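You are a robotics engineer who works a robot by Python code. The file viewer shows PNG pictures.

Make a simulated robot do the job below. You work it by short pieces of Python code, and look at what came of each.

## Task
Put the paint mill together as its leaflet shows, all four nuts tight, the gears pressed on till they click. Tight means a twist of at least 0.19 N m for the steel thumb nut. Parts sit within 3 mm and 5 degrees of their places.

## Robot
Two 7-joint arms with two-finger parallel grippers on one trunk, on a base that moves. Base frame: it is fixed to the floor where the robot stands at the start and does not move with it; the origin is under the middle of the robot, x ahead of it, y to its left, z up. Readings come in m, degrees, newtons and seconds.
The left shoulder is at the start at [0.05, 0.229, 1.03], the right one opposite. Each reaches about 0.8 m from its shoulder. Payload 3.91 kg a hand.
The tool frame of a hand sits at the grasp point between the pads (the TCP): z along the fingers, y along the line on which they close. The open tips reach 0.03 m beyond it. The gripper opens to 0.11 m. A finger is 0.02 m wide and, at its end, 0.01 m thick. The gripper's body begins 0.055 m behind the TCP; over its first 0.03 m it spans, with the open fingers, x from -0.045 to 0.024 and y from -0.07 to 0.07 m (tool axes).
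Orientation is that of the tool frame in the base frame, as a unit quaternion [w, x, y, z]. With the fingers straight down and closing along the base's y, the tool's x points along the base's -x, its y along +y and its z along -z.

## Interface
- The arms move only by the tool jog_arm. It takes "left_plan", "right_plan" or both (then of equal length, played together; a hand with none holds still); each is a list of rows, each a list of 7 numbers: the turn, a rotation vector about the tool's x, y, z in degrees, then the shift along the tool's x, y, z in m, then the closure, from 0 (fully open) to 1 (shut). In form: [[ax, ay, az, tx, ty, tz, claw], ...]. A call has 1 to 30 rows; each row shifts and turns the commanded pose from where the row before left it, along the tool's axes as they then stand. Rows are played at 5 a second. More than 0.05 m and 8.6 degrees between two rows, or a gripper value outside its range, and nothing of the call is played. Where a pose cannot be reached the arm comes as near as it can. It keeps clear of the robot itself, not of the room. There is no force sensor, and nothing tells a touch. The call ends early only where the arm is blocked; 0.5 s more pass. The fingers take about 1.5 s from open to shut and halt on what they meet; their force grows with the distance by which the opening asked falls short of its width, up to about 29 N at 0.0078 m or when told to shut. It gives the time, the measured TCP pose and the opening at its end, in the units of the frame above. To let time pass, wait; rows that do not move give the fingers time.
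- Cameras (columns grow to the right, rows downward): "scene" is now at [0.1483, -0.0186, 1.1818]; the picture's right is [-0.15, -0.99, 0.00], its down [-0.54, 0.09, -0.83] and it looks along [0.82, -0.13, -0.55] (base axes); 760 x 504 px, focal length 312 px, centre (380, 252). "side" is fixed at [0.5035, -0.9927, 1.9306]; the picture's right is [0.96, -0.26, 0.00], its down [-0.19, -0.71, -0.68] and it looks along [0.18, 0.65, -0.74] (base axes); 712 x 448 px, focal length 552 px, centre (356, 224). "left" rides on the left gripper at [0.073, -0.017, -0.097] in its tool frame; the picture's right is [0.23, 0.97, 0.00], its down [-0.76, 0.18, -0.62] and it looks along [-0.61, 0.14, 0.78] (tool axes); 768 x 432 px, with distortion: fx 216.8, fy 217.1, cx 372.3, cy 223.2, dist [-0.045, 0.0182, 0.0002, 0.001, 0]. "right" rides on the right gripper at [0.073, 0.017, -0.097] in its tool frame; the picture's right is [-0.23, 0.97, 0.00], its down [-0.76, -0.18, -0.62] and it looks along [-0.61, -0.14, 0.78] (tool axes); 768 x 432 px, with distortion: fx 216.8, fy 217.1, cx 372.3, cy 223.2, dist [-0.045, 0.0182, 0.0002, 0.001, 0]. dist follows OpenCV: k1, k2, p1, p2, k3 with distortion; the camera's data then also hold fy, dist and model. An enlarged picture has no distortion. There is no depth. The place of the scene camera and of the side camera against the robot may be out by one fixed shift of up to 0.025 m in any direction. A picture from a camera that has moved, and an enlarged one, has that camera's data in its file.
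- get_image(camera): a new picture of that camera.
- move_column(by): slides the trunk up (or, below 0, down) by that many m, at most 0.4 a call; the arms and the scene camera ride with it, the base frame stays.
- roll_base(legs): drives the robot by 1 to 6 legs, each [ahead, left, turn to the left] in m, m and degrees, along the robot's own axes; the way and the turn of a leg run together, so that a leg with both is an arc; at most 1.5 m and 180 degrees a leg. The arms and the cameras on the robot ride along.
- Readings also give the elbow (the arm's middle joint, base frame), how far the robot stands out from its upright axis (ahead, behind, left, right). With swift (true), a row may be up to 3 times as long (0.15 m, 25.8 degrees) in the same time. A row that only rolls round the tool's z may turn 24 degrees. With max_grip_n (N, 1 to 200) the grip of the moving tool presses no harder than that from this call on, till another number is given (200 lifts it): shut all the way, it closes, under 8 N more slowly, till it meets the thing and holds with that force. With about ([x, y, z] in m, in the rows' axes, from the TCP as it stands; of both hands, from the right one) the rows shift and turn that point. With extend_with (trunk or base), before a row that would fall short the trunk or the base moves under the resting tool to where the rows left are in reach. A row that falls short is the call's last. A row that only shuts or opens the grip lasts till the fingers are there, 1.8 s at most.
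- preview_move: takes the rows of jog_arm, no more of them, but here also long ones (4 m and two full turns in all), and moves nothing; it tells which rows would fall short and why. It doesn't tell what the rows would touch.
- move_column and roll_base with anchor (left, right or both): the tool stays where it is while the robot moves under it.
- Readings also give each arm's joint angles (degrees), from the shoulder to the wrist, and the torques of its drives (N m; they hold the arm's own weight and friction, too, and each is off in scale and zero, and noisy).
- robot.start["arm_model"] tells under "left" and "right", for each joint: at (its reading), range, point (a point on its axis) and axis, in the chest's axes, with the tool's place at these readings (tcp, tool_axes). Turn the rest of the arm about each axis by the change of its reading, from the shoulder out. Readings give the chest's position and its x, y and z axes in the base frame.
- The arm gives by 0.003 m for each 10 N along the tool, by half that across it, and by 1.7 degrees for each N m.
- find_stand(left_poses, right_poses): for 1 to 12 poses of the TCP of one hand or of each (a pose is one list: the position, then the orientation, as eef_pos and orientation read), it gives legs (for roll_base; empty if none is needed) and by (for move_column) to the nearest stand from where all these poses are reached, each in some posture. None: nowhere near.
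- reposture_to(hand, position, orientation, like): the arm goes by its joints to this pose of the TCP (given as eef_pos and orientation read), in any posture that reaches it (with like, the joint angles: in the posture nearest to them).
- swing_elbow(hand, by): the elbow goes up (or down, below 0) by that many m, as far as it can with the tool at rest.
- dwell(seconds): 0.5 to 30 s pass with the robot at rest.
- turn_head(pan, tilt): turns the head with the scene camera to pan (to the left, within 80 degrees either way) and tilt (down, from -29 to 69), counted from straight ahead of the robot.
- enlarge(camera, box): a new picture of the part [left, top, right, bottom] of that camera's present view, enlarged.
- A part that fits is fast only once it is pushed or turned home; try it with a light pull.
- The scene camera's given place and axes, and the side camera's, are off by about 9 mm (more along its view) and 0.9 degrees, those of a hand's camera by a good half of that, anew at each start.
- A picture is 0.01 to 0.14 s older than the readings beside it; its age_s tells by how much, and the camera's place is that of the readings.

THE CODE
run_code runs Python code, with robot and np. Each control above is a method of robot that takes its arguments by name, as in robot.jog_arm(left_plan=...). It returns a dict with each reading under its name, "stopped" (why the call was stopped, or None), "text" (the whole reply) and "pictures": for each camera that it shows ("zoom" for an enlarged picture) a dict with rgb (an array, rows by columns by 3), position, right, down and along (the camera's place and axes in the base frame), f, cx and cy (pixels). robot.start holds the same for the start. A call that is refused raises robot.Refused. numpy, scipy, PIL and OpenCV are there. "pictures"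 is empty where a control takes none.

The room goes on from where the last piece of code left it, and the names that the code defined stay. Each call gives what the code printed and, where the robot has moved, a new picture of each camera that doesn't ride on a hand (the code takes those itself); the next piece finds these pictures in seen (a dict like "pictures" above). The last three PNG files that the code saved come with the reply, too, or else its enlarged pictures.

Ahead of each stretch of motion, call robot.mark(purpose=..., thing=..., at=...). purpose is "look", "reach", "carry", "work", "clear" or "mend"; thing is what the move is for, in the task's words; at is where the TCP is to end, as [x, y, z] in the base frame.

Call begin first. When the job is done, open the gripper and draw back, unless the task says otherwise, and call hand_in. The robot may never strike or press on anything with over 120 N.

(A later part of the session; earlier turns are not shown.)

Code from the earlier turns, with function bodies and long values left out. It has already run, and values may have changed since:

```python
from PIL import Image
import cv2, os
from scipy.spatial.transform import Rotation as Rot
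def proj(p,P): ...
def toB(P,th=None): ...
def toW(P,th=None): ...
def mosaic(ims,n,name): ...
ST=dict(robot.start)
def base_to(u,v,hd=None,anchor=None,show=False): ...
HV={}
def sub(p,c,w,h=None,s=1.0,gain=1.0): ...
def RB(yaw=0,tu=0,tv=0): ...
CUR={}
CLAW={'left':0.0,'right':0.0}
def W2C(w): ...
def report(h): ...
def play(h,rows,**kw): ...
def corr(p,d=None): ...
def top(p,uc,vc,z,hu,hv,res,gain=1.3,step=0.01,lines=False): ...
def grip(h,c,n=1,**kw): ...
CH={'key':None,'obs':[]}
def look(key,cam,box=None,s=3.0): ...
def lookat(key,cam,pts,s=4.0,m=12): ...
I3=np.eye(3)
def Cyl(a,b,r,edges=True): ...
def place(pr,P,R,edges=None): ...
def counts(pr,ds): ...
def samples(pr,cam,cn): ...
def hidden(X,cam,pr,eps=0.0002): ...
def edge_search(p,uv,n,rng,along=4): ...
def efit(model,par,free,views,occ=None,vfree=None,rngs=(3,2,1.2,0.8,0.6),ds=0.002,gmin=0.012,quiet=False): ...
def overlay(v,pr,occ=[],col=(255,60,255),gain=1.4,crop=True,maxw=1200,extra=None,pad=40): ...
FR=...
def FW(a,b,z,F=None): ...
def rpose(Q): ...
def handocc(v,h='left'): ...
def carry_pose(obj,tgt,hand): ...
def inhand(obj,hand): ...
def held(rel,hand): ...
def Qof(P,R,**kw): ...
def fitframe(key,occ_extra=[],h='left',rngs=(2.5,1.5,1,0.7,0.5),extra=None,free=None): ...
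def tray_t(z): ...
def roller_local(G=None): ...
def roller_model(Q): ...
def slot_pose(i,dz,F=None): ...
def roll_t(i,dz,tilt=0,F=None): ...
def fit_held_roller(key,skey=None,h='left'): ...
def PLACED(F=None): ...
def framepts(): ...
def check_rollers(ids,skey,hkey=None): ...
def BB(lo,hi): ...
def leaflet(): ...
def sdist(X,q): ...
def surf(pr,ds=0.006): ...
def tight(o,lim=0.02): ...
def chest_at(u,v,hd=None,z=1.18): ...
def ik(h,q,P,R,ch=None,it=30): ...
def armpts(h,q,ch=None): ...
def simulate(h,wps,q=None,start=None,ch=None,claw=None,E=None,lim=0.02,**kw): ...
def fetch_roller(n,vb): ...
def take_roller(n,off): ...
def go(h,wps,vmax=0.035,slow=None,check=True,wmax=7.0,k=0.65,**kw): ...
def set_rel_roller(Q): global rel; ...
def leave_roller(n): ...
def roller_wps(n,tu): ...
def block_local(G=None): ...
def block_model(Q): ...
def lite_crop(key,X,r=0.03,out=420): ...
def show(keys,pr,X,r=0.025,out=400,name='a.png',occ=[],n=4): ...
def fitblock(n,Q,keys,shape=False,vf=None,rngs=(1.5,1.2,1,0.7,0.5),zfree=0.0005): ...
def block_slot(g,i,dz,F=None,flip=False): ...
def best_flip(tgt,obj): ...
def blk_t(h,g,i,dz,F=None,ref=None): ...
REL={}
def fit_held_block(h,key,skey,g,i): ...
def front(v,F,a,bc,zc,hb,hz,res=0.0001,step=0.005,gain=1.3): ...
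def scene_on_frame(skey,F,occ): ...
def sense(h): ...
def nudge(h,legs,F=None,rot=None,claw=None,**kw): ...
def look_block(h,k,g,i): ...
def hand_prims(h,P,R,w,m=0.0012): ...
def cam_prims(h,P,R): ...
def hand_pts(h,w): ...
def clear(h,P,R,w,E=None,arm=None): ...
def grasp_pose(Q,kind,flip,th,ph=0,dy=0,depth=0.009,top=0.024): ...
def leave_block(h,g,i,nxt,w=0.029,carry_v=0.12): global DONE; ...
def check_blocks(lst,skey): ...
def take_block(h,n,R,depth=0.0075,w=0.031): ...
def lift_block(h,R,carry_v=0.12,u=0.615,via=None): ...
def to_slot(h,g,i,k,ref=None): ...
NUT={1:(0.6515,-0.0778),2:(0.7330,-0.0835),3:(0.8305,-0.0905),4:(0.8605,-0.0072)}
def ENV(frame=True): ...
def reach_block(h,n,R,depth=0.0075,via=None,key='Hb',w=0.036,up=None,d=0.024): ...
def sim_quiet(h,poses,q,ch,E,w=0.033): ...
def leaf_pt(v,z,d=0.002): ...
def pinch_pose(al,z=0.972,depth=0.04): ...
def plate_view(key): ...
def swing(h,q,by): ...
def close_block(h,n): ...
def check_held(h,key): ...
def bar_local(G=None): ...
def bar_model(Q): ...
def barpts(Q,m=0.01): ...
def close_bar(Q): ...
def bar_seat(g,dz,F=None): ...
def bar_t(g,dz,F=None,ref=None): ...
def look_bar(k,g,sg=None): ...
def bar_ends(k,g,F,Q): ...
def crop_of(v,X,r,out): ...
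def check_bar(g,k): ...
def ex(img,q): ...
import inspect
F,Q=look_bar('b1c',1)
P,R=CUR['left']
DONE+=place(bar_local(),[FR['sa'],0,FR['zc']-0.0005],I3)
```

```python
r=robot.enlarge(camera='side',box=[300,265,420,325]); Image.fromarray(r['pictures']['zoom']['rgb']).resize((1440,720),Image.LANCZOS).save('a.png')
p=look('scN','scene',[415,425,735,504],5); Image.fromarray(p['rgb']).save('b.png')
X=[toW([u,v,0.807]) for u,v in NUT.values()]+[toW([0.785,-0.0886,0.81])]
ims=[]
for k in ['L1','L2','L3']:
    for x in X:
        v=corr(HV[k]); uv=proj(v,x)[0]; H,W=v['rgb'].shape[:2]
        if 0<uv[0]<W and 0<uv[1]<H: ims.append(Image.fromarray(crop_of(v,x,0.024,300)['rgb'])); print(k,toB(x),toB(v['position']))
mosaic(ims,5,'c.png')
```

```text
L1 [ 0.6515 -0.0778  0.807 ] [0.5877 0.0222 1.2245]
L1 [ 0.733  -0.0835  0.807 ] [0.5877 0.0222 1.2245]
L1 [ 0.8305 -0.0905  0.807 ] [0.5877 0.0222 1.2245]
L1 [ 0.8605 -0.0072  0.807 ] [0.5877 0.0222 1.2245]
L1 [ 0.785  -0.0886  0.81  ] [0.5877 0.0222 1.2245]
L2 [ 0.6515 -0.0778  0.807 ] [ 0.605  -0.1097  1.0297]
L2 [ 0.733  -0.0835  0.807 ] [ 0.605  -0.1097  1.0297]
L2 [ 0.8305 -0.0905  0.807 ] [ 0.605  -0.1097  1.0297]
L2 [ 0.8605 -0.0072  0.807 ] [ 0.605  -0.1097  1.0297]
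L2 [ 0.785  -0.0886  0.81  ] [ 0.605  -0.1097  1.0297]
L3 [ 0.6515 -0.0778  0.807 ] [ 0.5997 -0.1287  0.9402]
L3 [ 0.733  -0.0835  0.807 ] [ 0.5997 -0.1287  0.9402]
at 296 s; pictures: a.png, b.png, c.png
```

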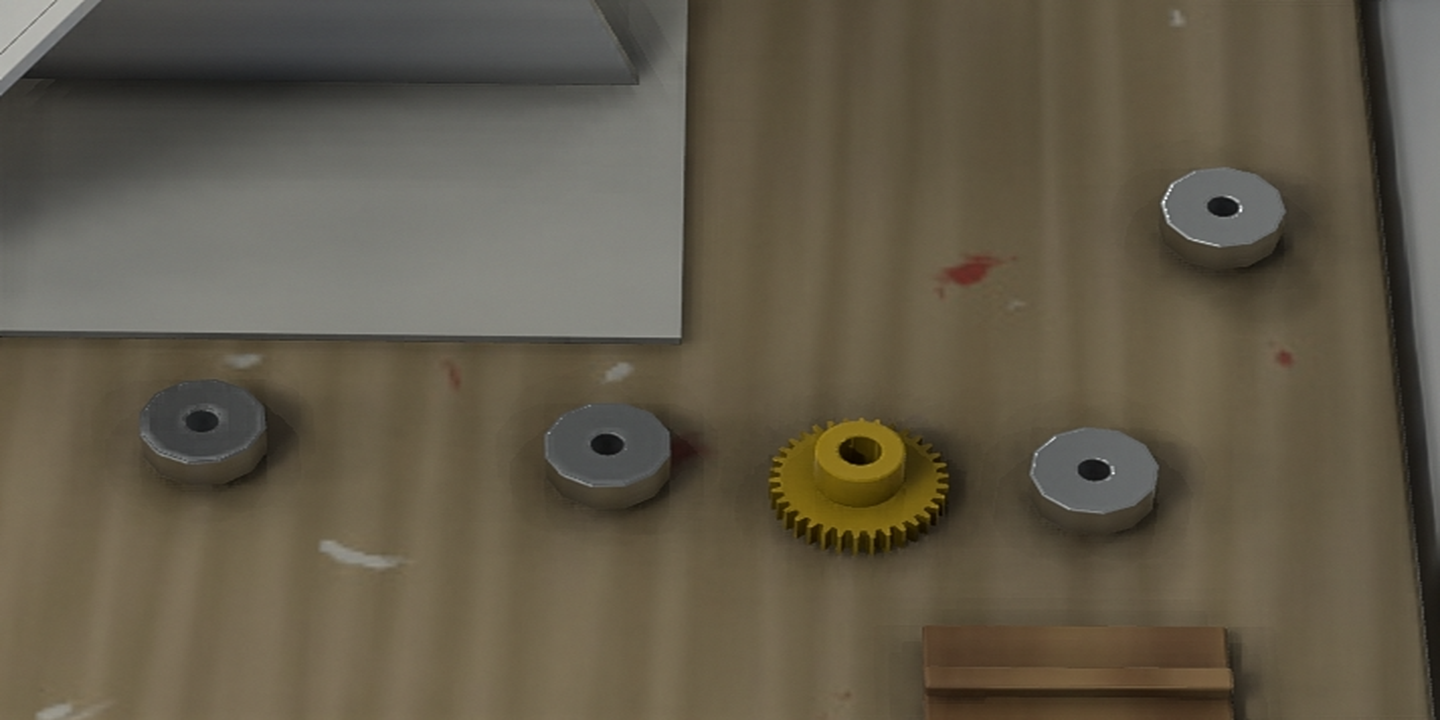

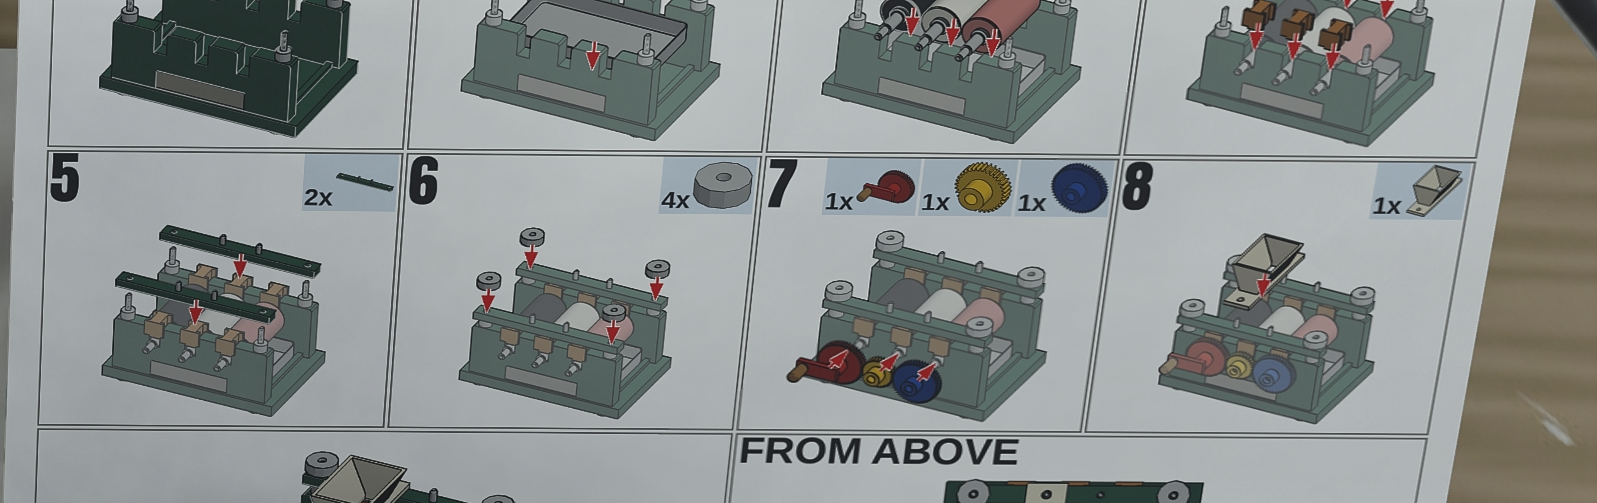

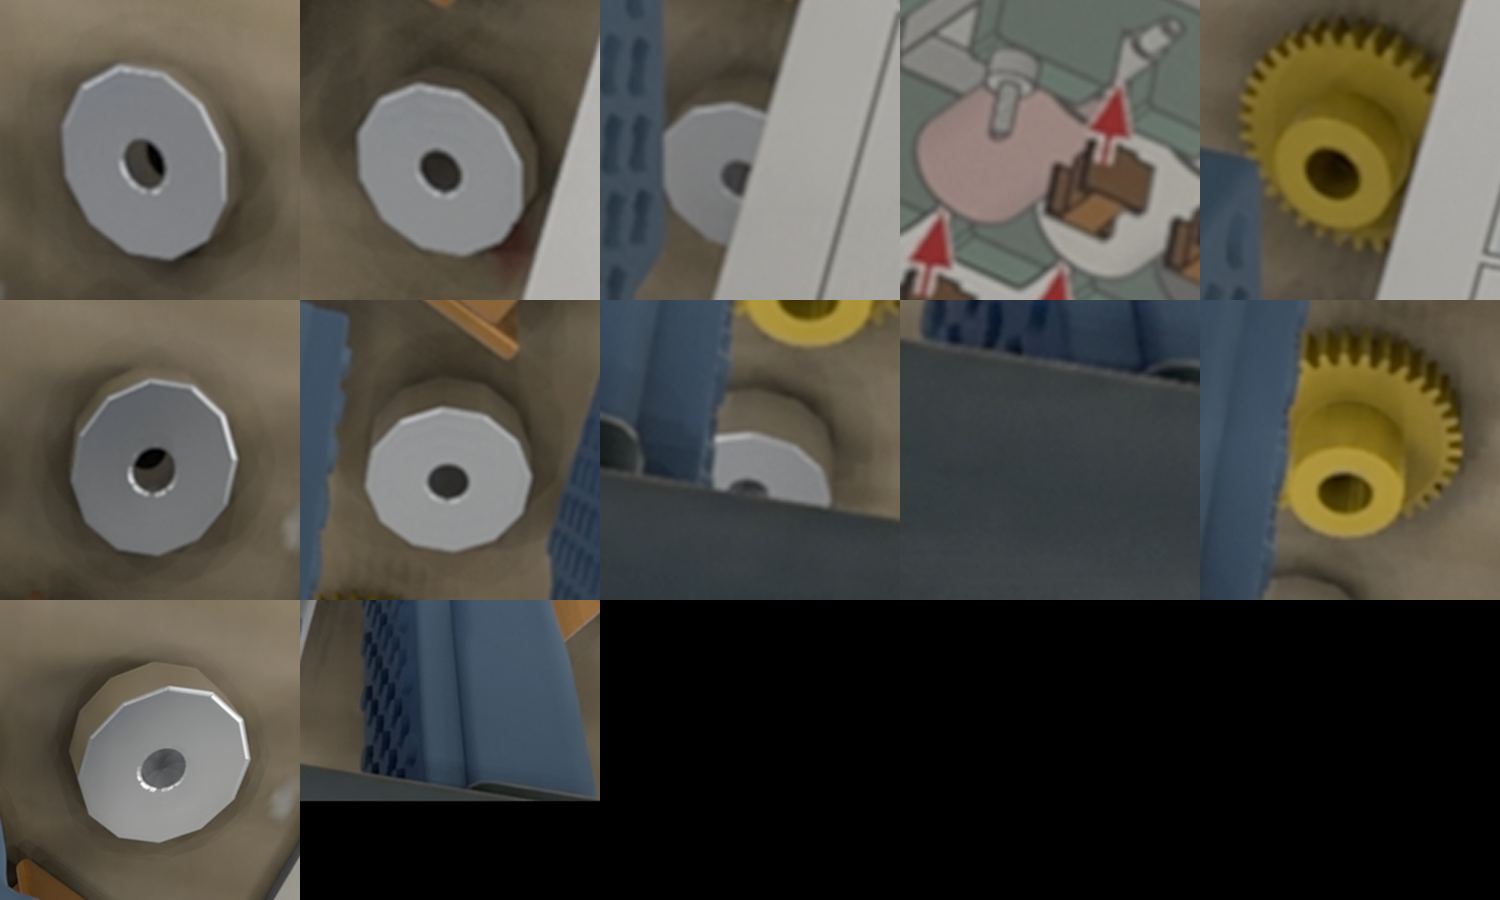

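```python
_samples0=samples
def samples(pr,cam,cn):
    Xs=[];Ts=[];Id=[]
    for k,(q,n) in enumerate(zip(pr,cn)):
        if not q['e']: continue
        if q.get('n'):
            N=q['n']; a=q['h'][0]; hz=q['h'][2]; s=a*np.tan(np.pi/N); X=[];T=[]; m=max(3,int(n[0]*s/a)); t=((np.arange(m)+.5)/m*2-1)*s*0.85; mz=max(3,n[2]); tz=((np.arange(mz)+.5)/mz*2-1)*hz*0.8
            for j in range(N):
                an=j*2*np.pi/N; e=np.array([np.cos(an),np.sin(an),0]); f=np.array([-np.sin(an),np.cos(an),0])
                for g in(-1,1): X.append(a*e+t[:,None]*f+[0,0,g*hz]); T.append(np.tile(f,(m,1)))
                X.append(a*e+s*f+tz[:,None]*I3[2]); T.append(np.tile(I3[2],(mz,1)))
            X=np.concatenate(X); Xs.append(X@q['R'].T+q['c']); Ts.append(np.concatenate(T)@q['R'].T); Id.append(np.full(len(X),k))
        else:
            X,T,_=_samples0([q],cam,[n]); Xs.append(X); Ts.append(T); Id.append(np.full(len(X),k))
    return np.concatenate(Xs),np.concatenate(Ts),np.concatenate(Id)
NG=dict(A=0.0128,H=0.011,rh=0.0033)
def nut_local(G=None):
    G=G or NG; return [dict(t='c',c=np.array([0,0,G['H']/2]),h=np.array([G['A'],G['A'],G['H']/2]),R=I3,e=True,n=12),Cyl([0,0,G['H']-0.00005],[0,0,G['H']+0.00005],G['rh'])]
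def nut_model(Q): return place(nut_local({**NG,**Q}),*rpose(Q))
def nutpts(Q,r=0.025): P=rpose(Q)[0]; return [P+toW([a,b,c]) for a in(-r,r) for b in(-r,r) for c in(0,0.015)]
def fit_nut(Q0,views,occ=None,free=None,vfree=None,rngs=(3,2,1.5,1,0.7,0.5),quiet=False):
    free=free or dict(u=.004,v=.004,z=.002,yaw=.2)
    Q,V=efit(nut_model,Q0,{k:s for k,s in free.items() if k!='yaw'},views,occ,vfree,rngs=rngs[:3],ds=0.001,quiet=True)
    # orientation: the best of a sweep by the edge strength along the top rim
    sc=[]; ys=np.radians(np.arange(-15,15,1.5))
    for y in ys:
        pr=nut_model(dict(Q,yaw=y)); s=[]
        for j,v in enumerate(V):
            X,T,Id=samples(pr[:1],v['position'],counts(pr[:1],0.0007)); P,R=rpose(Q); ok=~hidden(X,v['position'],pr+(occ[j] if occ else []))&(((X-P)@R[:,2])>{**NG,**Q}['H']-1e-5)
            X,T=X[ok],T[ok]; uv=proj(v,X); t=proj(v,X+T*1e-4)-uv; n=np.stack([-t[:,1],t[:,0]],1)/np.linalg.norm(t,axis=1)[:,None]; k=v['f']/((X-v['position'])@v['along'])
            H,W=v['rgb'].shape[:2]; m=(uv[:,0]>8)&(uv[:,1]>8)&(uv[:,0]<W-8)&(uv[:,1]<H-8)
            if m.sum()<8: continue
            off,g=edge_search(v,uv[m],n[m],max(2.0,round(0.0012*np.median(k)))); r=off/k[m]; r=r[g>0.012]; 
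            if len(r)>8: s.append(np.mean(np.minimum(np.abs(r),0.0005)))
        sc.append(np.mean(s))
    Q['yaw']=float(ys[int(np.argmin(sc))])
    return efit(nut_model,Q,free,views,occ,vfree,rngs=rngs[2:],ds=0.001,quiet=quiet)
lookat('sideN','side',[toW([u,v,0.8]) for u in(0.62,0.89) for v in(-0.12,0.02)],6,m=3)
vs=[corr(HV[k]) for k in('L1','L2','L3','sideN')]
Q,V=fit_nut(dict(u=0.6515,v=-0.0778,z=0.7995,yaw=0,**NG),vs,[handocc(v) for v in vs[:3]]+[[]],free=dict(u=.004,v=.004,z=.003,yaw=.2,A=.001,H=.003,rh=.0005),vfree={0:(0.001,0.002),1:(0.001,0.002),3:(0.001,0.002)})
show(V,nut_model(Q),rpose(Q)[0]+[0,0,0.006],r=0.02)
```

```text
u 651.34±0.39  v -77.24±0.38  z 803.91±1.07  yaw 97.22±9.46  A 12.67±0.07  H 9.71±0.39  rh 3.08±0.07 | n [212, 215, 199, 215] med mm 0.097
  view 0 [ 0.    0.01 -0.  ] [-1.09 -0.27 -0.03]
  view 1 [0. 0. 0.] [-1.45  0.05  0.31]
  view 3 [-0.    0.02  0.01] [-0.98 -0.37 -0.08]
at 296 s; pictures: a.png
```

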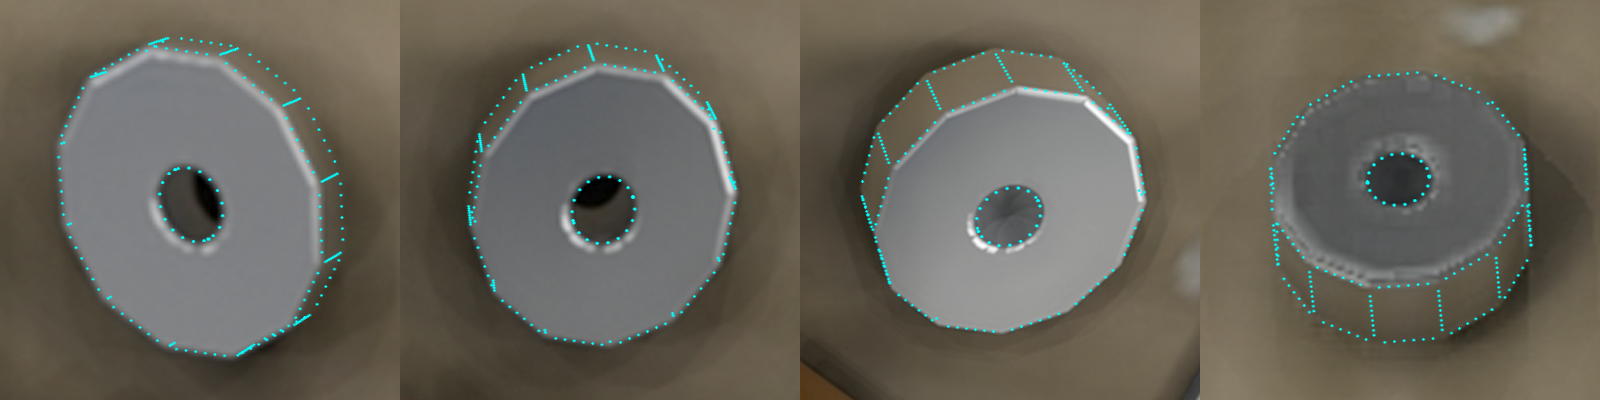

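```python
ims=[]
for k in ['sc2','L1','sc3','sc4','sc6','S35']:
    print(k,HV[k]['rgb'].shape,toB(HV[k]['position']))
im=Image.fromarray(HV['sc2']['rgb']); im.thumbnail((1600,1400)); im.save('a.png')
r=robot.enlarge(camera='scene',box=[150,440,240,504]); Image.fromarray(r['pictures']['zoom']['rgb']).save('b.png')
```

```text
sc2 (958, 2079, 3) [ 0.4013 -0.1268  1.2895]
L1 (1323, 2617, 3) [0.5898 0.0207 1.2171]
sc3 (1096, 1497, 3) [0.4255 0.4178 1.3213]
sc4 (1065, 1309, 3) [0.4255 0.4178 1.3207]
sc6 (1029, 1997, 3) [ 0.4199 -0.3116  1.322 ]
S35 (515, 1860, 3) [ 0.5202 -0.1453  1.4202]
at 296 s; pictures: a.png, b.png
```

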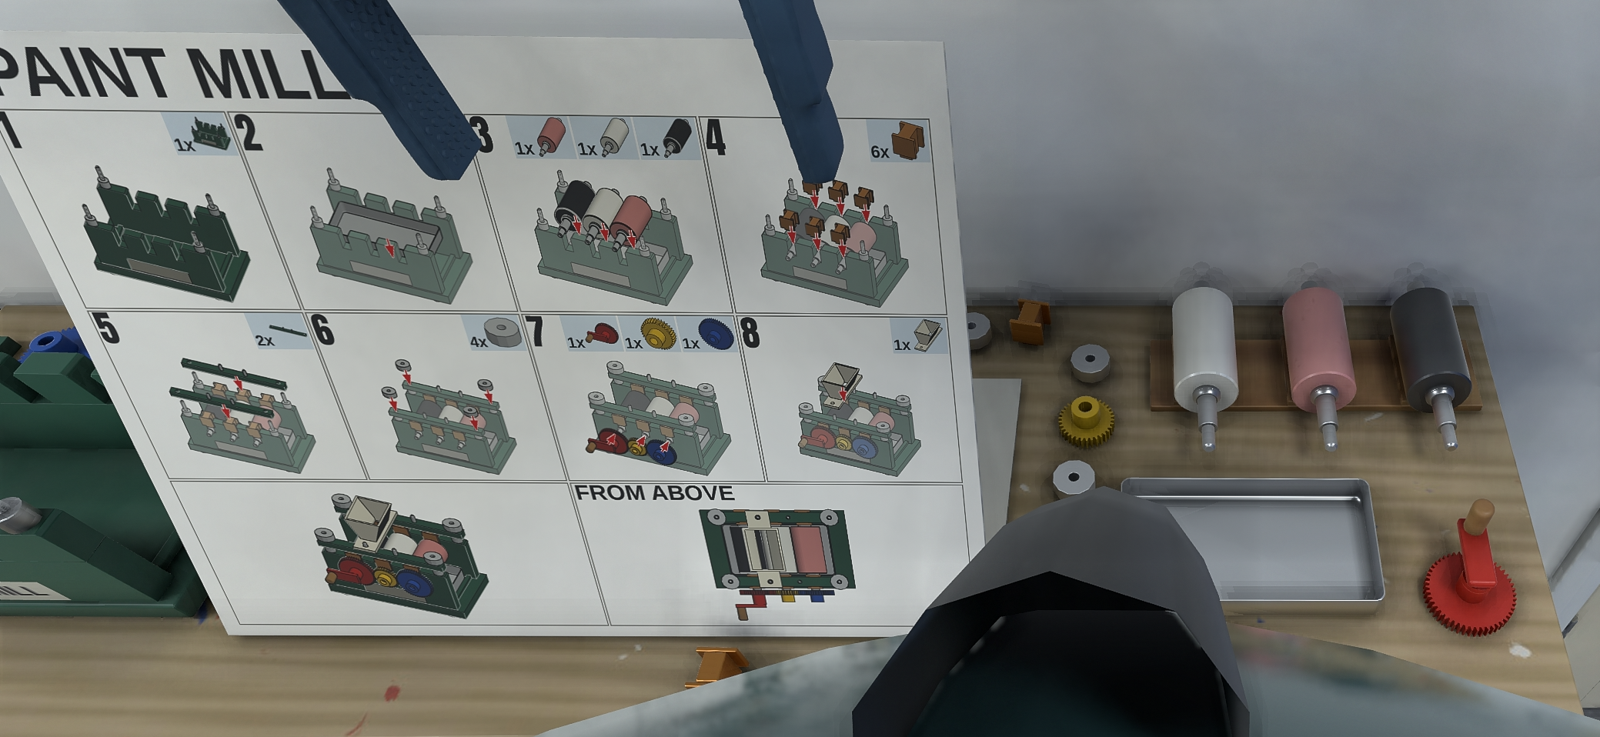

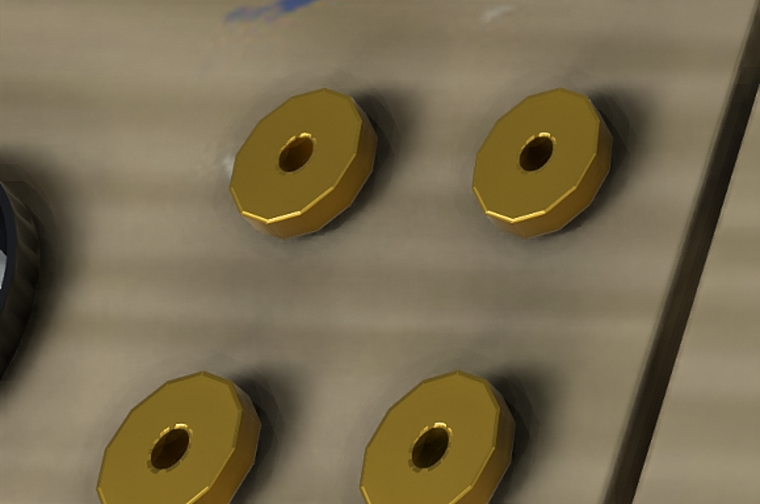

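```python
NG.update(A=0.0128,H=0.010,rh=0.0031)
NQ={}
sv=corr(HV['sideN'])
for k,(u,v_) in NUT.items():
    Q,V=fit_nut(dict(u=u,v=v_,z=0.8038,yaw=0),[sv],free=dict(u=.004,v=.004,yaw=.2),rngs=(3,2,1.5,1,0.7,0.5)); NQ[k]=Q; print(k,np.degrees(Q['yaw']).round(1))
T=[]
for i in range(8):
    r=robot.get_image(camera='left'); T.append(r.get('left_joint torques'))
print(T[:8]); print([k for k in r.keys()])
print(r['text'][:1500])
```

```text
u 652.70±0.09  v -76.69±0.14  yaw 121.31±21.56 | n [222] med mm 0.162
1 7.0
u 734.82±0.09  v -83.19±0.14  yaw 33.75±25.60 | n [219] med mm 0.18
2 1.9
u 832.49±0.09  v -90.19±0.14  yaw -125.19±21.70 | n [221] med mm 0.154
3 -7.2
u 862.09±0.10  v -7.71±0.14  yaw -163.15±23.79 | n [215] med mm 0.176
4 -9.3
[None, None, None, None, None, None, None, None]
['stopped', 'text', 'taken', 'pictures']
taken
at 296 s; pictures: none, as the robot has not moved
```

```python
def drive_check(b1,P,R,q,w,E=None,n=9,lim=0.04):
    x,y,h=ST['robot x, y, heading']; b0=toB([x,y,0]); b1=np.array([*b1,0]); worst={}; E=E or ENV()
    for s in np.linspace(0,1,n):
        d=toW((b1-b0)*s); ch=(CH['P']+d,CH['R'])
        for k,v in clear('left',P+d,R,w,E,armpts('left',q,ch)).items(): worst[k]=min(worst.get(k,9),v)
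    print('drive ends',toB(P+d).round(4),tight(worst,lim)); return P+d,ch
P1=toW([0.781,0.503,1.0]); R1=RB(84)
q=simulate('left',[(P1,R1,W2C(0.082))],lim=0.04)
P2,ch=drive_check((0.372,-0.066),P1,R1,q,0.082,n=15)
ang=np.radians(-9.3); dirn=np.array([np.cos(ang),np.sin(ang),0]); Pn=np.array([0.8613,-0.0075,0.8335])-0.0245*dirn
E=ENV(); 
q=simulate('left',[(toW(Pn+[-0.003,0,0.04]),RB(80.7),None),(toW(Pn),RB(80.7),None)],q=q,start=(P2,R1),ch=ch,claw=W2C(0.082),lim=0.04)
print(Pn, toB(ST['right_elbow']), toB(ST['right_eef_pos']) if 'right_eef_pos' in ST else list(ST.keys()))
```

```text
sim rows 4 q [  87.   23. -103.   93.  -94.   76.  -25.] elb [0.669 0.772 1.264] ikerr 0.0 limit margin 39 {}
drive ends [ 0.8293 -0.0022  1.    ] {'fing-wall': 13, 'body-wall': 14, 'body-leaflet': 24, 'fing-leaflet': 25, 'wrist-wall': 28}
sim rows 6 q [  70.   14. -110.   72. -103.   61.  -35.] elb [0.708 0.223 1.173] ikerr 0.0 limit margin 37 {'fing-nuts': 4, 'fing-wall': 5, 'body-wall': 5, 'fing-table': 5, 'wrist-wall': 20, 'fore-leaflet': 28, 'fore-wall': 33, 'fing-leaflet': 35}
[ 0.8371 -0.0035  0.8335] [0.6686 0.2842 1.3526] [ 0.6569 -0.0147  1.1633]
at 296 s; pictures: none, as the robot has not moved
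```

```python
robot.mark(purpose='reach',thing='steel thumb nut',at=[float(x) for x in toW(Pn)])
go('left',[(P1-toW([0.002,0,0]),R1,W2C(0.082))])
base_to(0.372,-0.066); sense('left'); report('left')
go('left',[(toW(Pn+[-0.006,0,0.04]),RB(80.7),None)],vmax=0.03)
def look_nut(k,Q0,hv=True):
    lookat('Hn'+k,'left',nutpts(Q0,0.03),6,m=4); v=corr(HV['Hn'+k])
    Q,V=fit_nut(Q0,[v],[handocc(v)],free=dict(u=.004,v=.004,z=.0006,yaw=.2),rngs=(4,2.5,1.5,1,0.7,0.5)); print('yaw',np.degrees(Q['yaw']).round(1))
    show(V,nut_model(Q),rpose(Q)[0]+[0,0,0.005],r=0.03,out=600,name='b.png',occ=handocc(v))
    Image.fromarray(robot.get_image(camera='left')['pictures']['left']['rgb']).resize((1152,648),Image.LANCZOS).save('a.png'); return Q
Qn=look_nut('4',NQ[4])
```

```text
left B [0.7784 0.5042 0.9995] yaw 84.12 tu 0.05 tv -0.05 w 0.0824 q [86.6, 22.9, -103.0, 93.8, -94.2, 75.9, -24.2] elb [0.667 0.773 1.264] t 297.3
   tq [13.34, -1.33, 5.66, 0.46, 0.02, 0.06, 0.09]
   rows 4 err mm [-0.62  1.24 -0.46] deg [-0.04  0.06  0.12]
base [ 0.3762 -0.0699] -15.5 t 302.3
left B [ 0.8274 -0.0104  0.9998] yaw 83.87 tu 0.09 tv 0.02 w 0.0824 q [86.6, 22.8, -103.0, 93.8, -94.2, 76.0, -24.2] elb [0.718 0.26  1.264] t 302.3
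   tq [12.79, -0.68, 5.22, 0.64, 0.04, 0.05, 0.04]
left B [ 0.8294 -0.0036  0.8763] yaw 80.70 tu -0.08 tv 0.13 w 0.0824 q [74.1, 18.9, -108.7, 81.9, -103.0, 64.9, -30.7] elb [0.713 0.238 1.194] t 304.0
   tq [13.46, -1.17, 4.66, 1.11, -0.07, -0.09, 0.1]
   rows 6 err mm [-1.76 -0.07  2.81] deg [ 0.04 -0.15 -0.  ]
u 859.46±0.12  v -6.78±0.23  z 803.04±0.53  yaw 141.33±22.84 | n [200] med mm 0.152
yaw 8.1
at 304 s; pictures: scene, side, b.png, a.png
```

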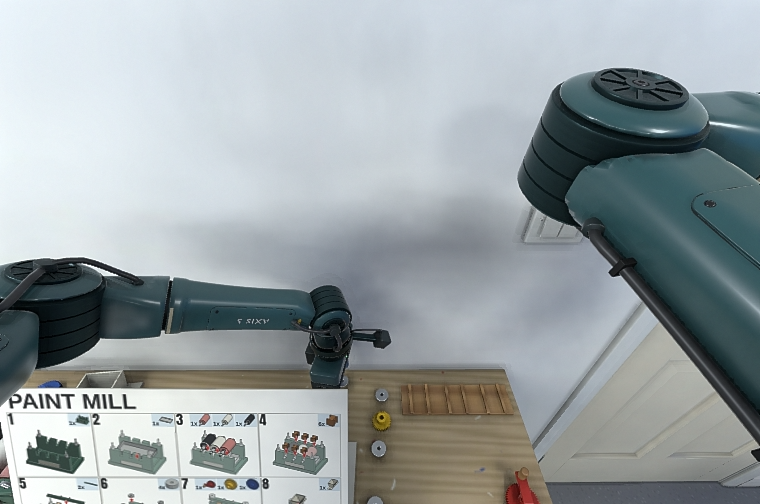

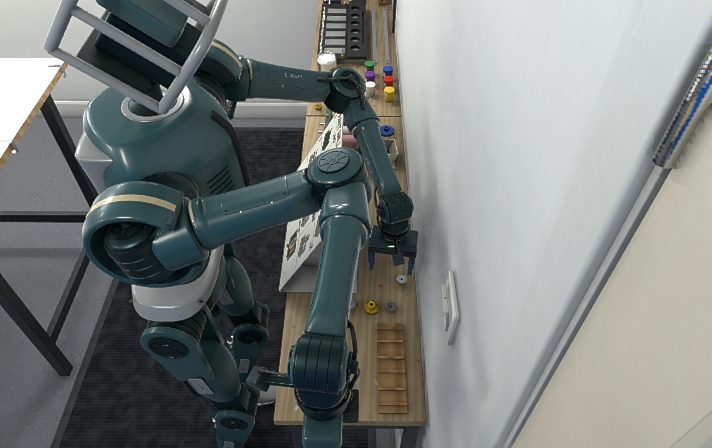

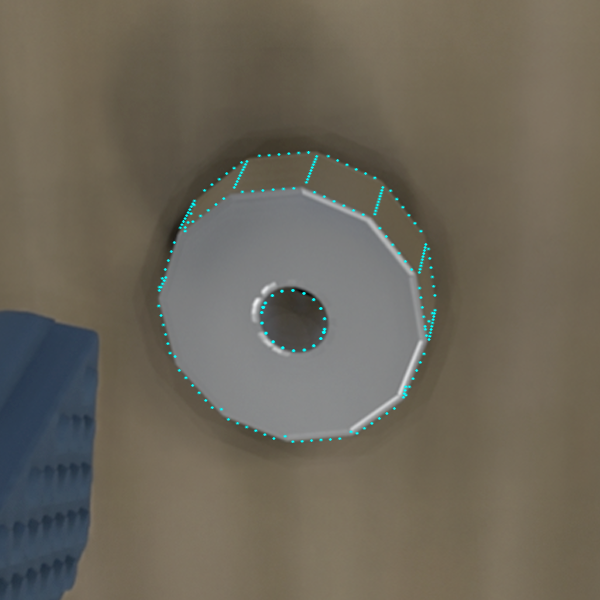

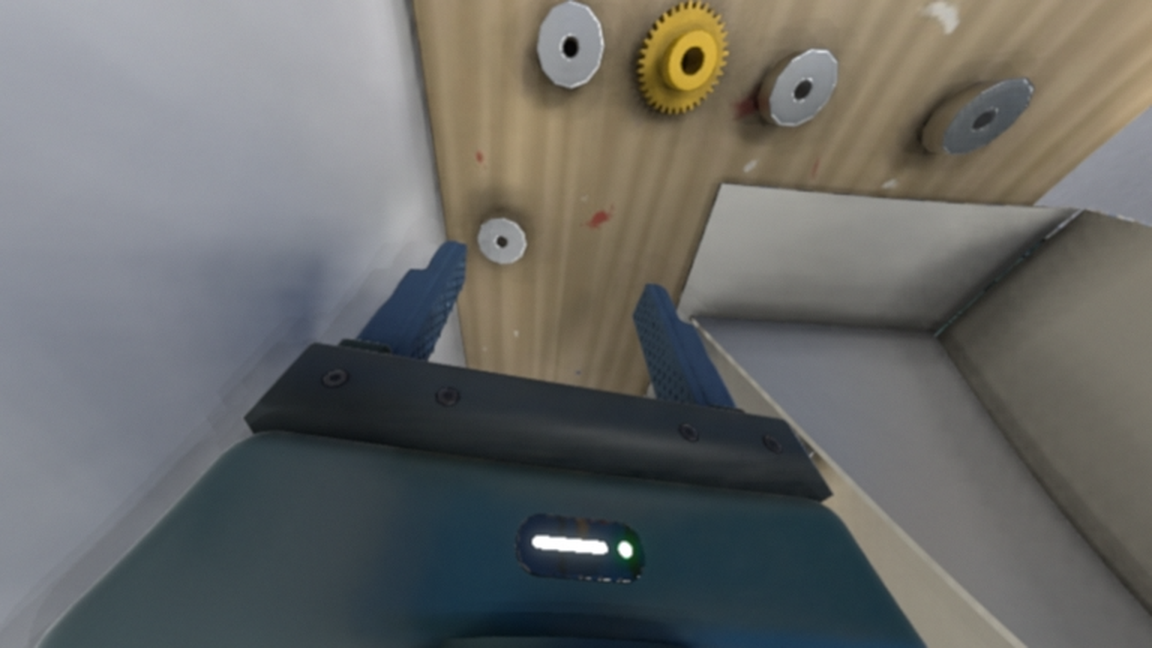

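```python
lookat('Hrow','left',[toW([u,v_,0.81]) for u in(0.625,0.88) for v_ in(-0.115,0.01)],5,m=4); v=corr(HV['Hrow'])
lookat('Srow','scene',[toW([u,v_,0.81]) for u in(0.625,0.88) for v_ in(-0.115,-0.06)],6,m=4); s=corr(HV['Srow'])
ims=[]
for k in(1,2,3):
    Q,V=fit_nut(dict(NQ[k],H=0.010),[v,s,sv],[handocc(v),[],[]],free=dict(u=.004,v=.004,z=.003,yaw=.2,H=.002),vfree={1:(0.001,0.001),2:(0.001,0.001)},quiet=True); print(k,{a:round(b,4) for a,b in Q.items()},np.degrees(Q['yaw']).round(1)); NQ[k]=Q
    for w in V[:2]: 
        show([w],nut_model(Q),rpose(Q)[0]+[0,0,0.004],r=0.024,out=400,name='t.png'); ims.append(Image.open('t.png').copy())
os.remove('t.png'); mosaic(ims,4,'a.png')
Image.fromarray(crop_of(v,rpose(NQ[1])[0],0.026,800)['rgb']).save('b.png')
```

```text
1 {'u': 0.6507, 'v': -0.077, 'z': 0.8041, 'yaw': 0.0585, 'H': 0.0096} 3.3
2 {'u': 0.7316, 'v': -0.083, 'z': 0.8027, 'yaw': -0.1456, 'H': 0.0096} -8.3
3 {'u': 0.8297, 'v': -0.0898, 'z': 0.8022, 'yaw': -0.1555, 'H': 0.0084} -8.9
at 304 s; pictures: a.png, b.png
```

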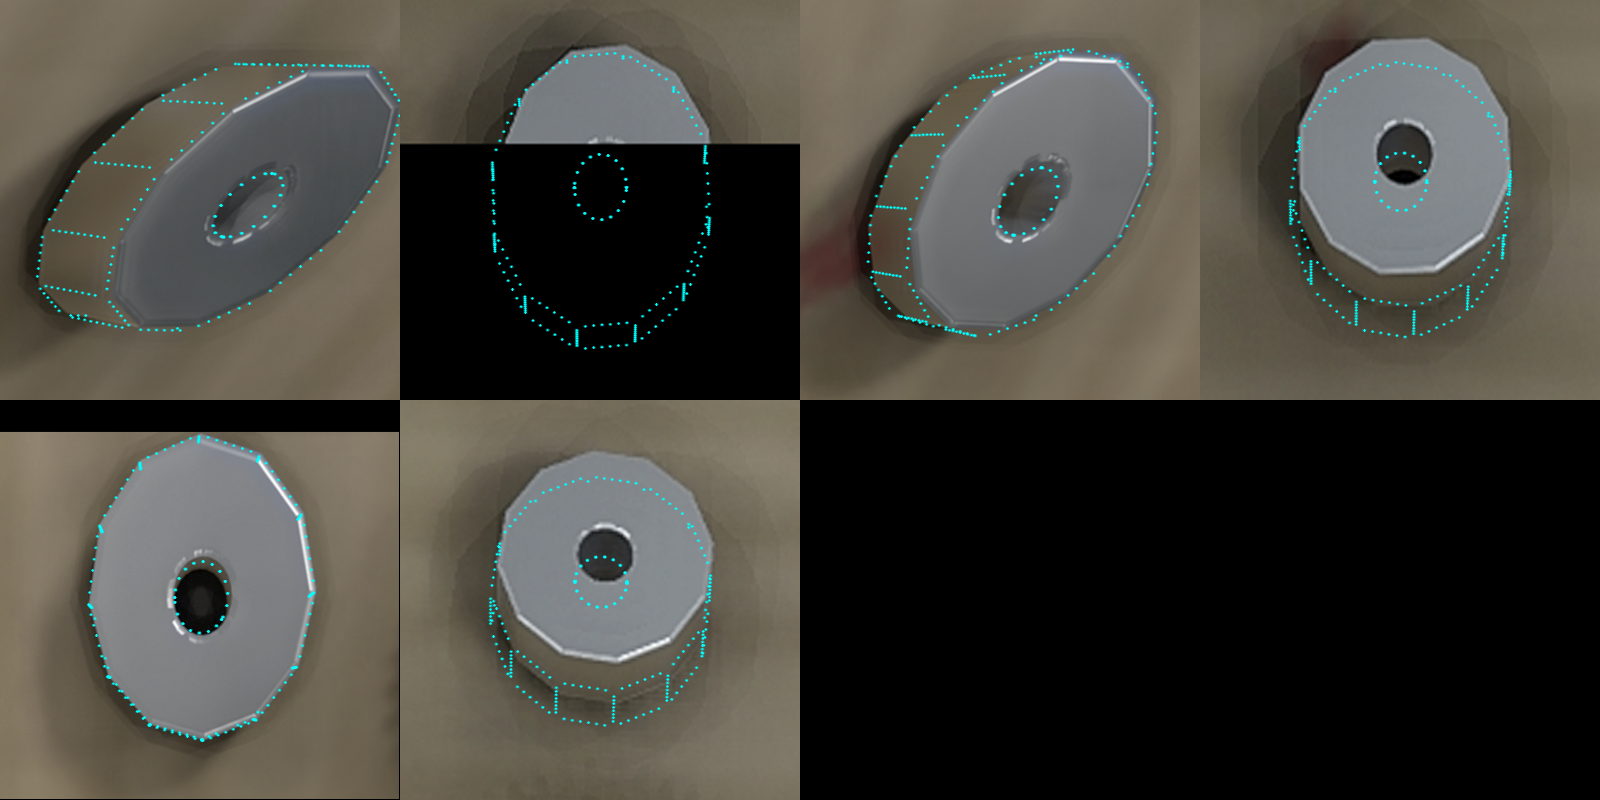

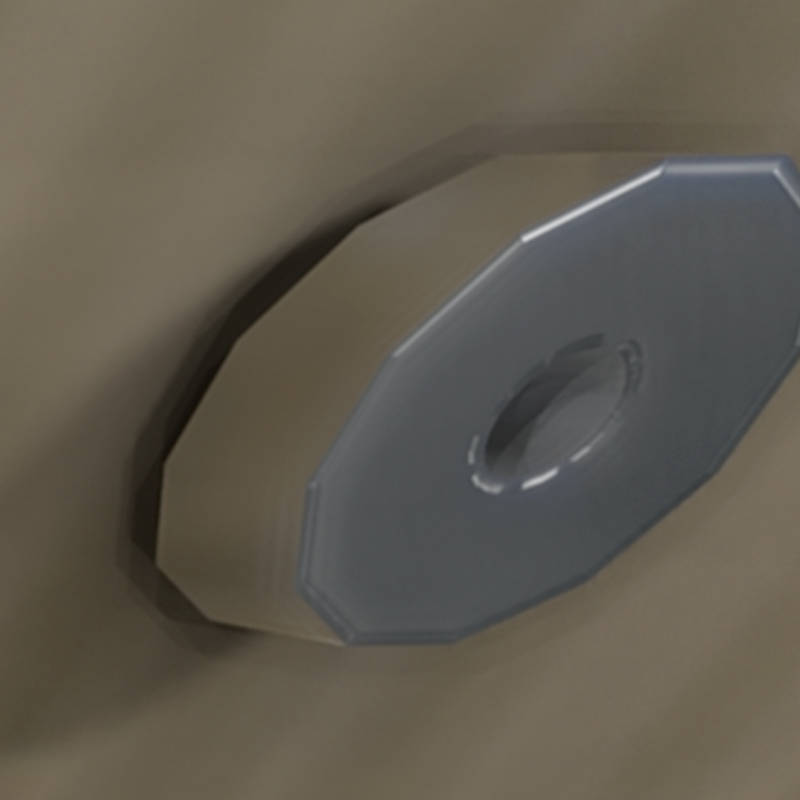

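```python
def nut_tcp(Q,yaw,d=0.0,z=0.8335):
    R=RB(yaw); return toW([Q['u'],Q['v'],z])+0.0004*R[:,0]+d*R[:,1],R
Pg,Rg=nut_tcp(Qn,98.1,0.0242); print(toB(Pg))
NUT[4]=(Qn['u'],Qn['v'])
wps=[(Pg+[0,0,0.02],Rg,None,0.012),(Pg,Rg,None,0.008)]
simulate('left',wps)
go('left',wps)
Qn=look_nut('4b',Qn); print('in hand',(inhand(rpose(Qn),CUR['left'])[0]*1000).round(2))
```

```text
[ 0.8356 -0.0106  0.8335]
sim rows 6 q [  69.   15. -108.   73. -105.   62.  -17.] elb [0.707 0.219 1.169] ikerr 0.0 limit margin 38 {'fing-nuts': 4, 'fing-table': 5, 'fing-wall': 6, 'body-wall': 7, 'cam-wall': 17}
left B [ 0.8354 -0.0096  0.8345] yaw 97.96 tu -0.19 tv -0.11 w 0.0824 q [68.6, 15.1, -108.1, 72.9, -104.8, 62.4, -17.1] elb [0.707 0.217 1.171] t 305.6
   tq [12.87, -1.3, 4.41, 1.45, 0.04, 0.01, -0.04]
   rows 6 err mm [-0.17  0.96  1.05] deg [ 0.21  0.06 -0.14]
u 859.13±0.09  v -6.90±0.27  z 802.31±0.48  yaw 168.11±29.91 | n [194] med mm 0.079
yaw 9.6
in hand [  0.7  -23.94  32.19]
at 306 s; pictures: scene, side, b.png, a.png
```

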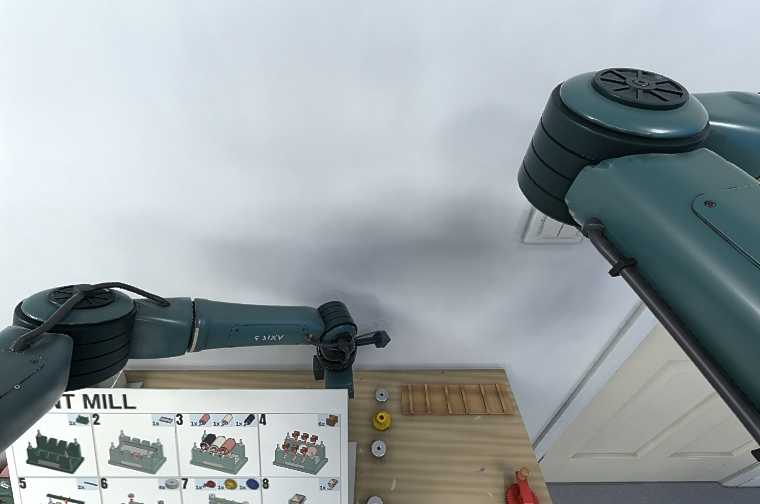

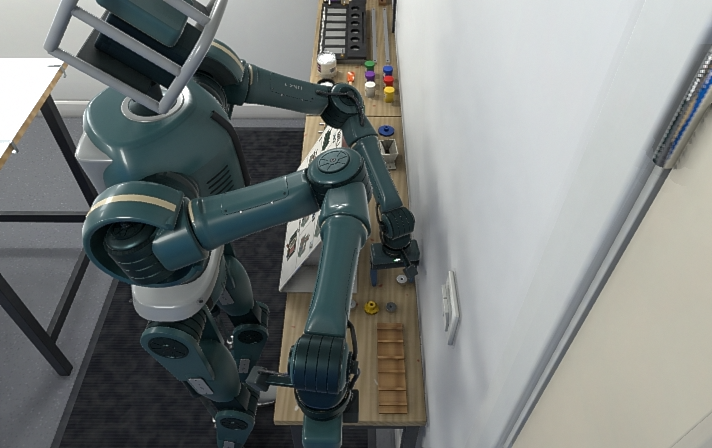

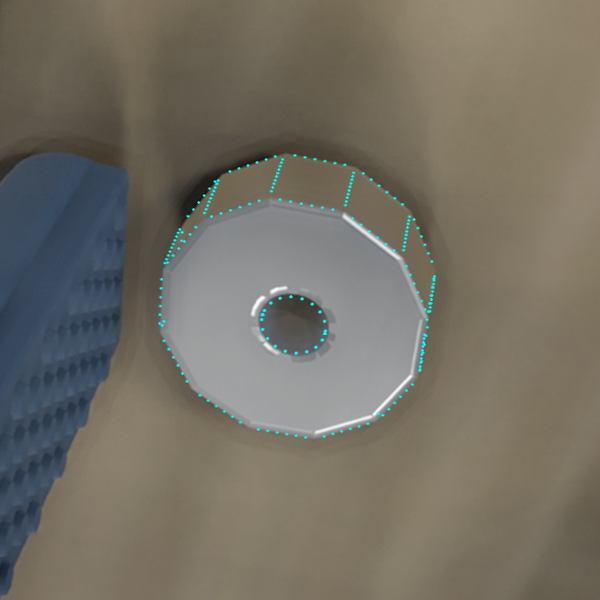

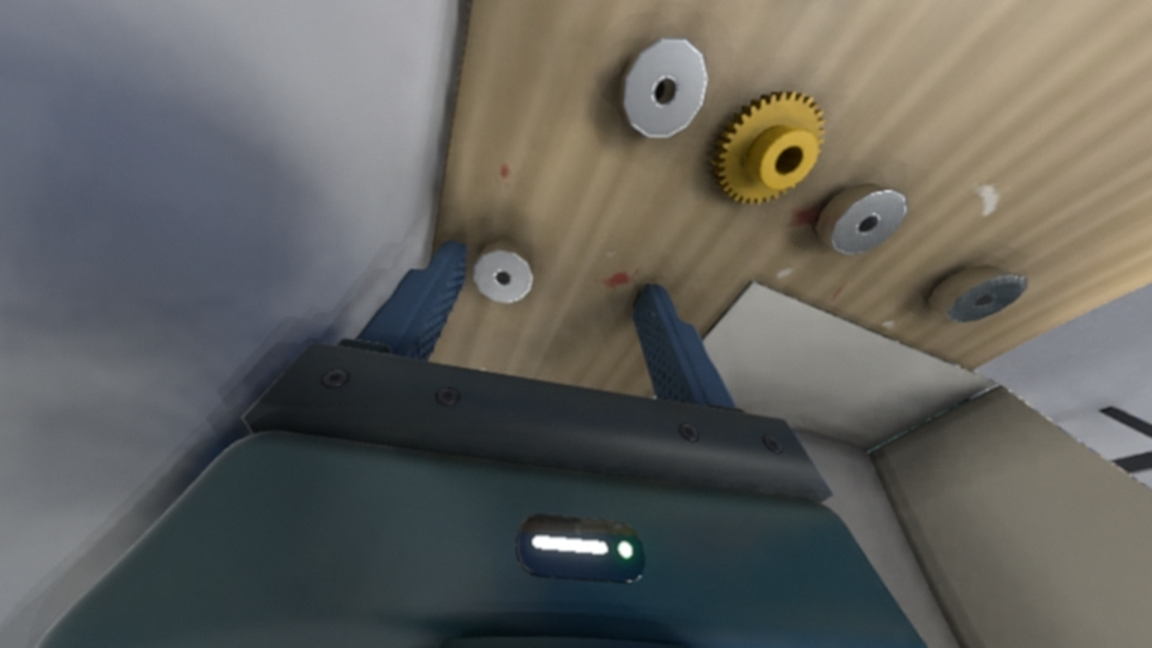

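```python
c=CLAW['left']
play('left',[[0,0,0,0.0005,0,0.0006,c],[0,0,0,0.0005,0,0.0006,c],[0,0,0,0,0,0,1.0]],max_grip_n=12)
def nut_in_hand(k,z0=0.031,x0=0.0,free=None,name='a.png'):
    hp=CUR['left']; P=hp[0]+hp[1]@np.array([x0,0,z0]); Q0=Qof(P,hp[1]@np.diag([-1.,1,-1]))
    lookat('Hn'+k,'left',nutpts(Q0,0.028),6,m=4); v=corr(HV['Hn'+k])
    Q,V=efit(nut_model,Q0,free or dict(u=.003,v=.003,z=.0008,yaw=.05,rx=.01,ry=.01),[v],[handocc(v)],rngs=(2.5,1.5,1,0.7,0.5),ds=0.001,quiet=True)
    r=inhand(rpose(Q),hp); print('nut in hand mm',(r[0]*1000).round(2),'deg',np.degrees(Rot.from_matrix(r[1]@np.diag([-1.,1,-1])).as_rotvec()).round(1))
    show(V,nut_model(Q),rpose(Q)[0]+[0,0,0.005],r=0.03,out=700,name=name,occ=handocc(v)); return r
rel=nut_in_hand('4c')
```

```text
left B [ 0.8354 -0.0116  0.8334] yaw 97.97 tu -0.21 tv -0.03 w 0.0234 q [68.5, 14.8, -108.1, 72.7, -104.9, 62.4, -16.9] elb [0.708 0.219 1.169] t 309.3
   tq [12.8, -1.39, 4.73, 1.28, 0.02, 0.04, 0.03]
nut in hand mm [-2.13  0.26 30.97] deg [-0.   0.1  1.1]
at 309 s; pictures: scene, side, a.png
```

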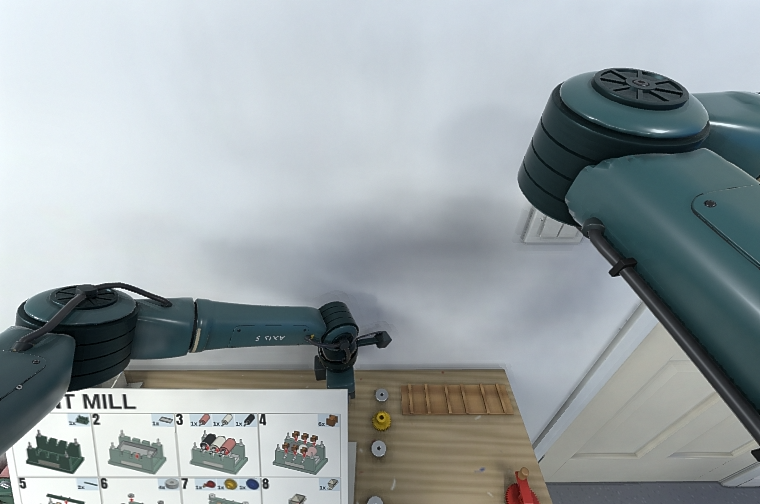

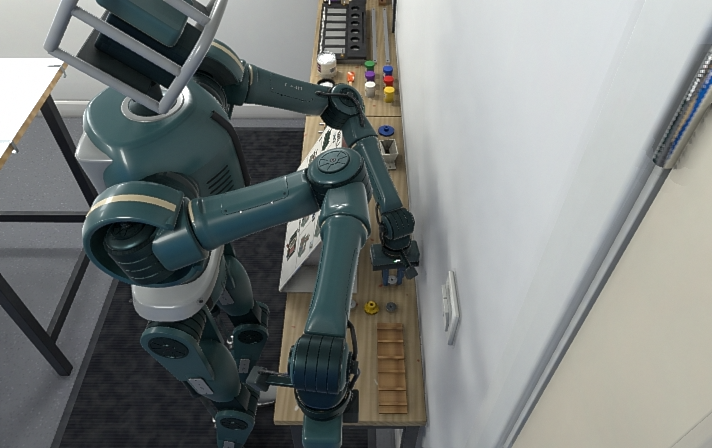

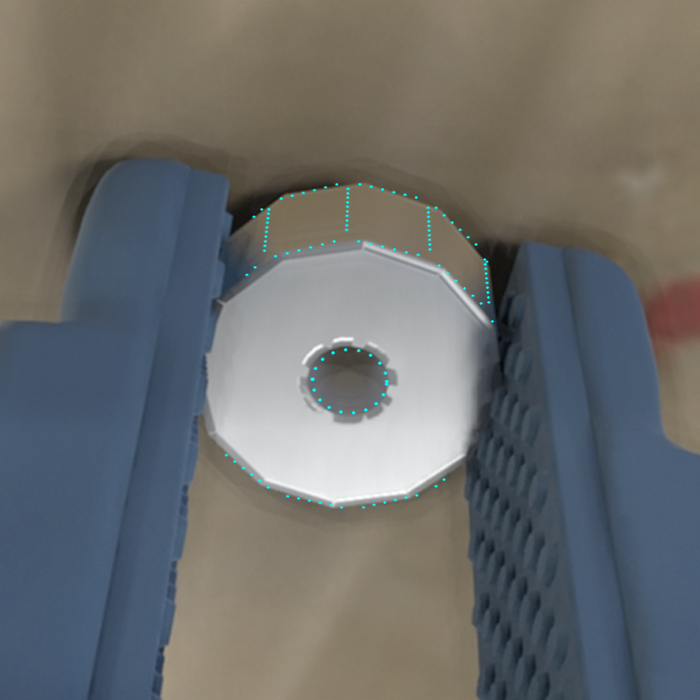

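```python
NUT.pop(4); REL['left']=rel
def stud(a,b,z=0.1185,F=None): F=F or FR; return FW(a*F['sa'],b*F['sb'],z,F)
def nut_t(a,b,dz,yaw,F=None):
    """hand pose with the nut's boss dz above the stud tip"""
    R=RB(yaw); return stud(a,b,0.1185+dz+0.004,F)-R@REL['left'][0],R
Pl=toW([0.826,-0.011,1.0]); Rl=RB(105)
wl=[(CUR['left'][0]+toW([-0.002,0,0.03]),RB(98),None,0.02),(Pl,Rl,None)]
q=simulate('left',wl,lim=0.04)
P2,ch=drive_check((0.335,0.42),Pl,Rl,q,0.024,n=15)
a=nut_t(1,-1,0.008,255); print(toB(a[0]))
wps=[(toW([0.765,0.432,0.985]),RB(170),None),(a[0]+[0,0,0.008],RB(245),None),(a[0],a[1],None,0.008)]
q2=simulate('left',wps,q=q,start=(P2,Rl),ch=ch,lim=0.04,wmax=8.2)
for yaw in (255,225,195,165,135,105,90,75,70,65):
    for dz in(-0.002,-0.012):
        P,R=nut_t(1,-1,dz,yaw); q3=ik('left',q2,P,R,ch)[0]; print(yaw,dz,q3[6].round(0),tight(clear('left',P,R,0.034,{k:v for k,v in ENV().items() if k!='frame'},armpts('left',q3,ch)),0.03))
    q2=q3
```

```text
sim rows 7 q [  85.   23. -101.   94.  -96.   78.   -3.] elb [0.717 0.262 1.255] ikerr 0.0 limit margin 37 {'body-wall': 7, 'fing-table': 13, 'cam-wall': 16, 'wrist-wall': 22, 'fore-leaflet': 29, 'fore-wall': 35, 'fing-wall': 36}
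drive ends [0.7849 0.4791 1.    ] {'body-wall': 15, 'cam-wall': 16, 'body-leaflet': 24, 'wrist-wall': 31}
[0.76   0.4271 0.9607]
sim rows 20 q [  75.   16.  -96.   91. -105.   81.  153.] elb [0.678 0.711 1.203] ikerr 0.0 limit margin 19 {'fing-frame': 17, 'body-leaflet': 20, 'cam-wall': 33}
255 -0.002 152.0 {'body-leaflet': 24}
255 -0.012 152.0 {'body-leaflet': 26}
225 -0.002 123.0 {'body-leaflet': 25}
225 -0.012 122.0 {'body-leaflet': 27}
195 -0.002 93.0 {'body-leaflet': 23}
195 -0.012 93.0 {'body-leaflet': 25}
165 -0.002 63.0 {'body-leaflet': 19}
165 -0.012 63.0 {'body-leaflet': 24}
135 -0.002 34.0 {'body-leaflet': 16}
135 -0.012 33.0 {'body-leaflet': 20}
105 -0.002 4.0 {'body-leaflet': 11}
105 -0.012 4.0 {'body-leaflet': 15}
90 -0.002 -11.0 {'body-leaflet': 20}
90 -0.012 -11.0 {'body-leaflet': 21}
75 -0.002 -26.0 {}
75 -0.012 -26.0 {}
70 -0.002 -30.0 {'cam-leaflet': 25}
70 -0.012 -31.0 {'cam-leaflet': 26}
65 -0.002 -35.0 {'cam-leaflet': 17}
65 -0.012 -36.0 {'cam-leaflet': 19}
at 309 s; pictures: none, as the robot has not moved
```

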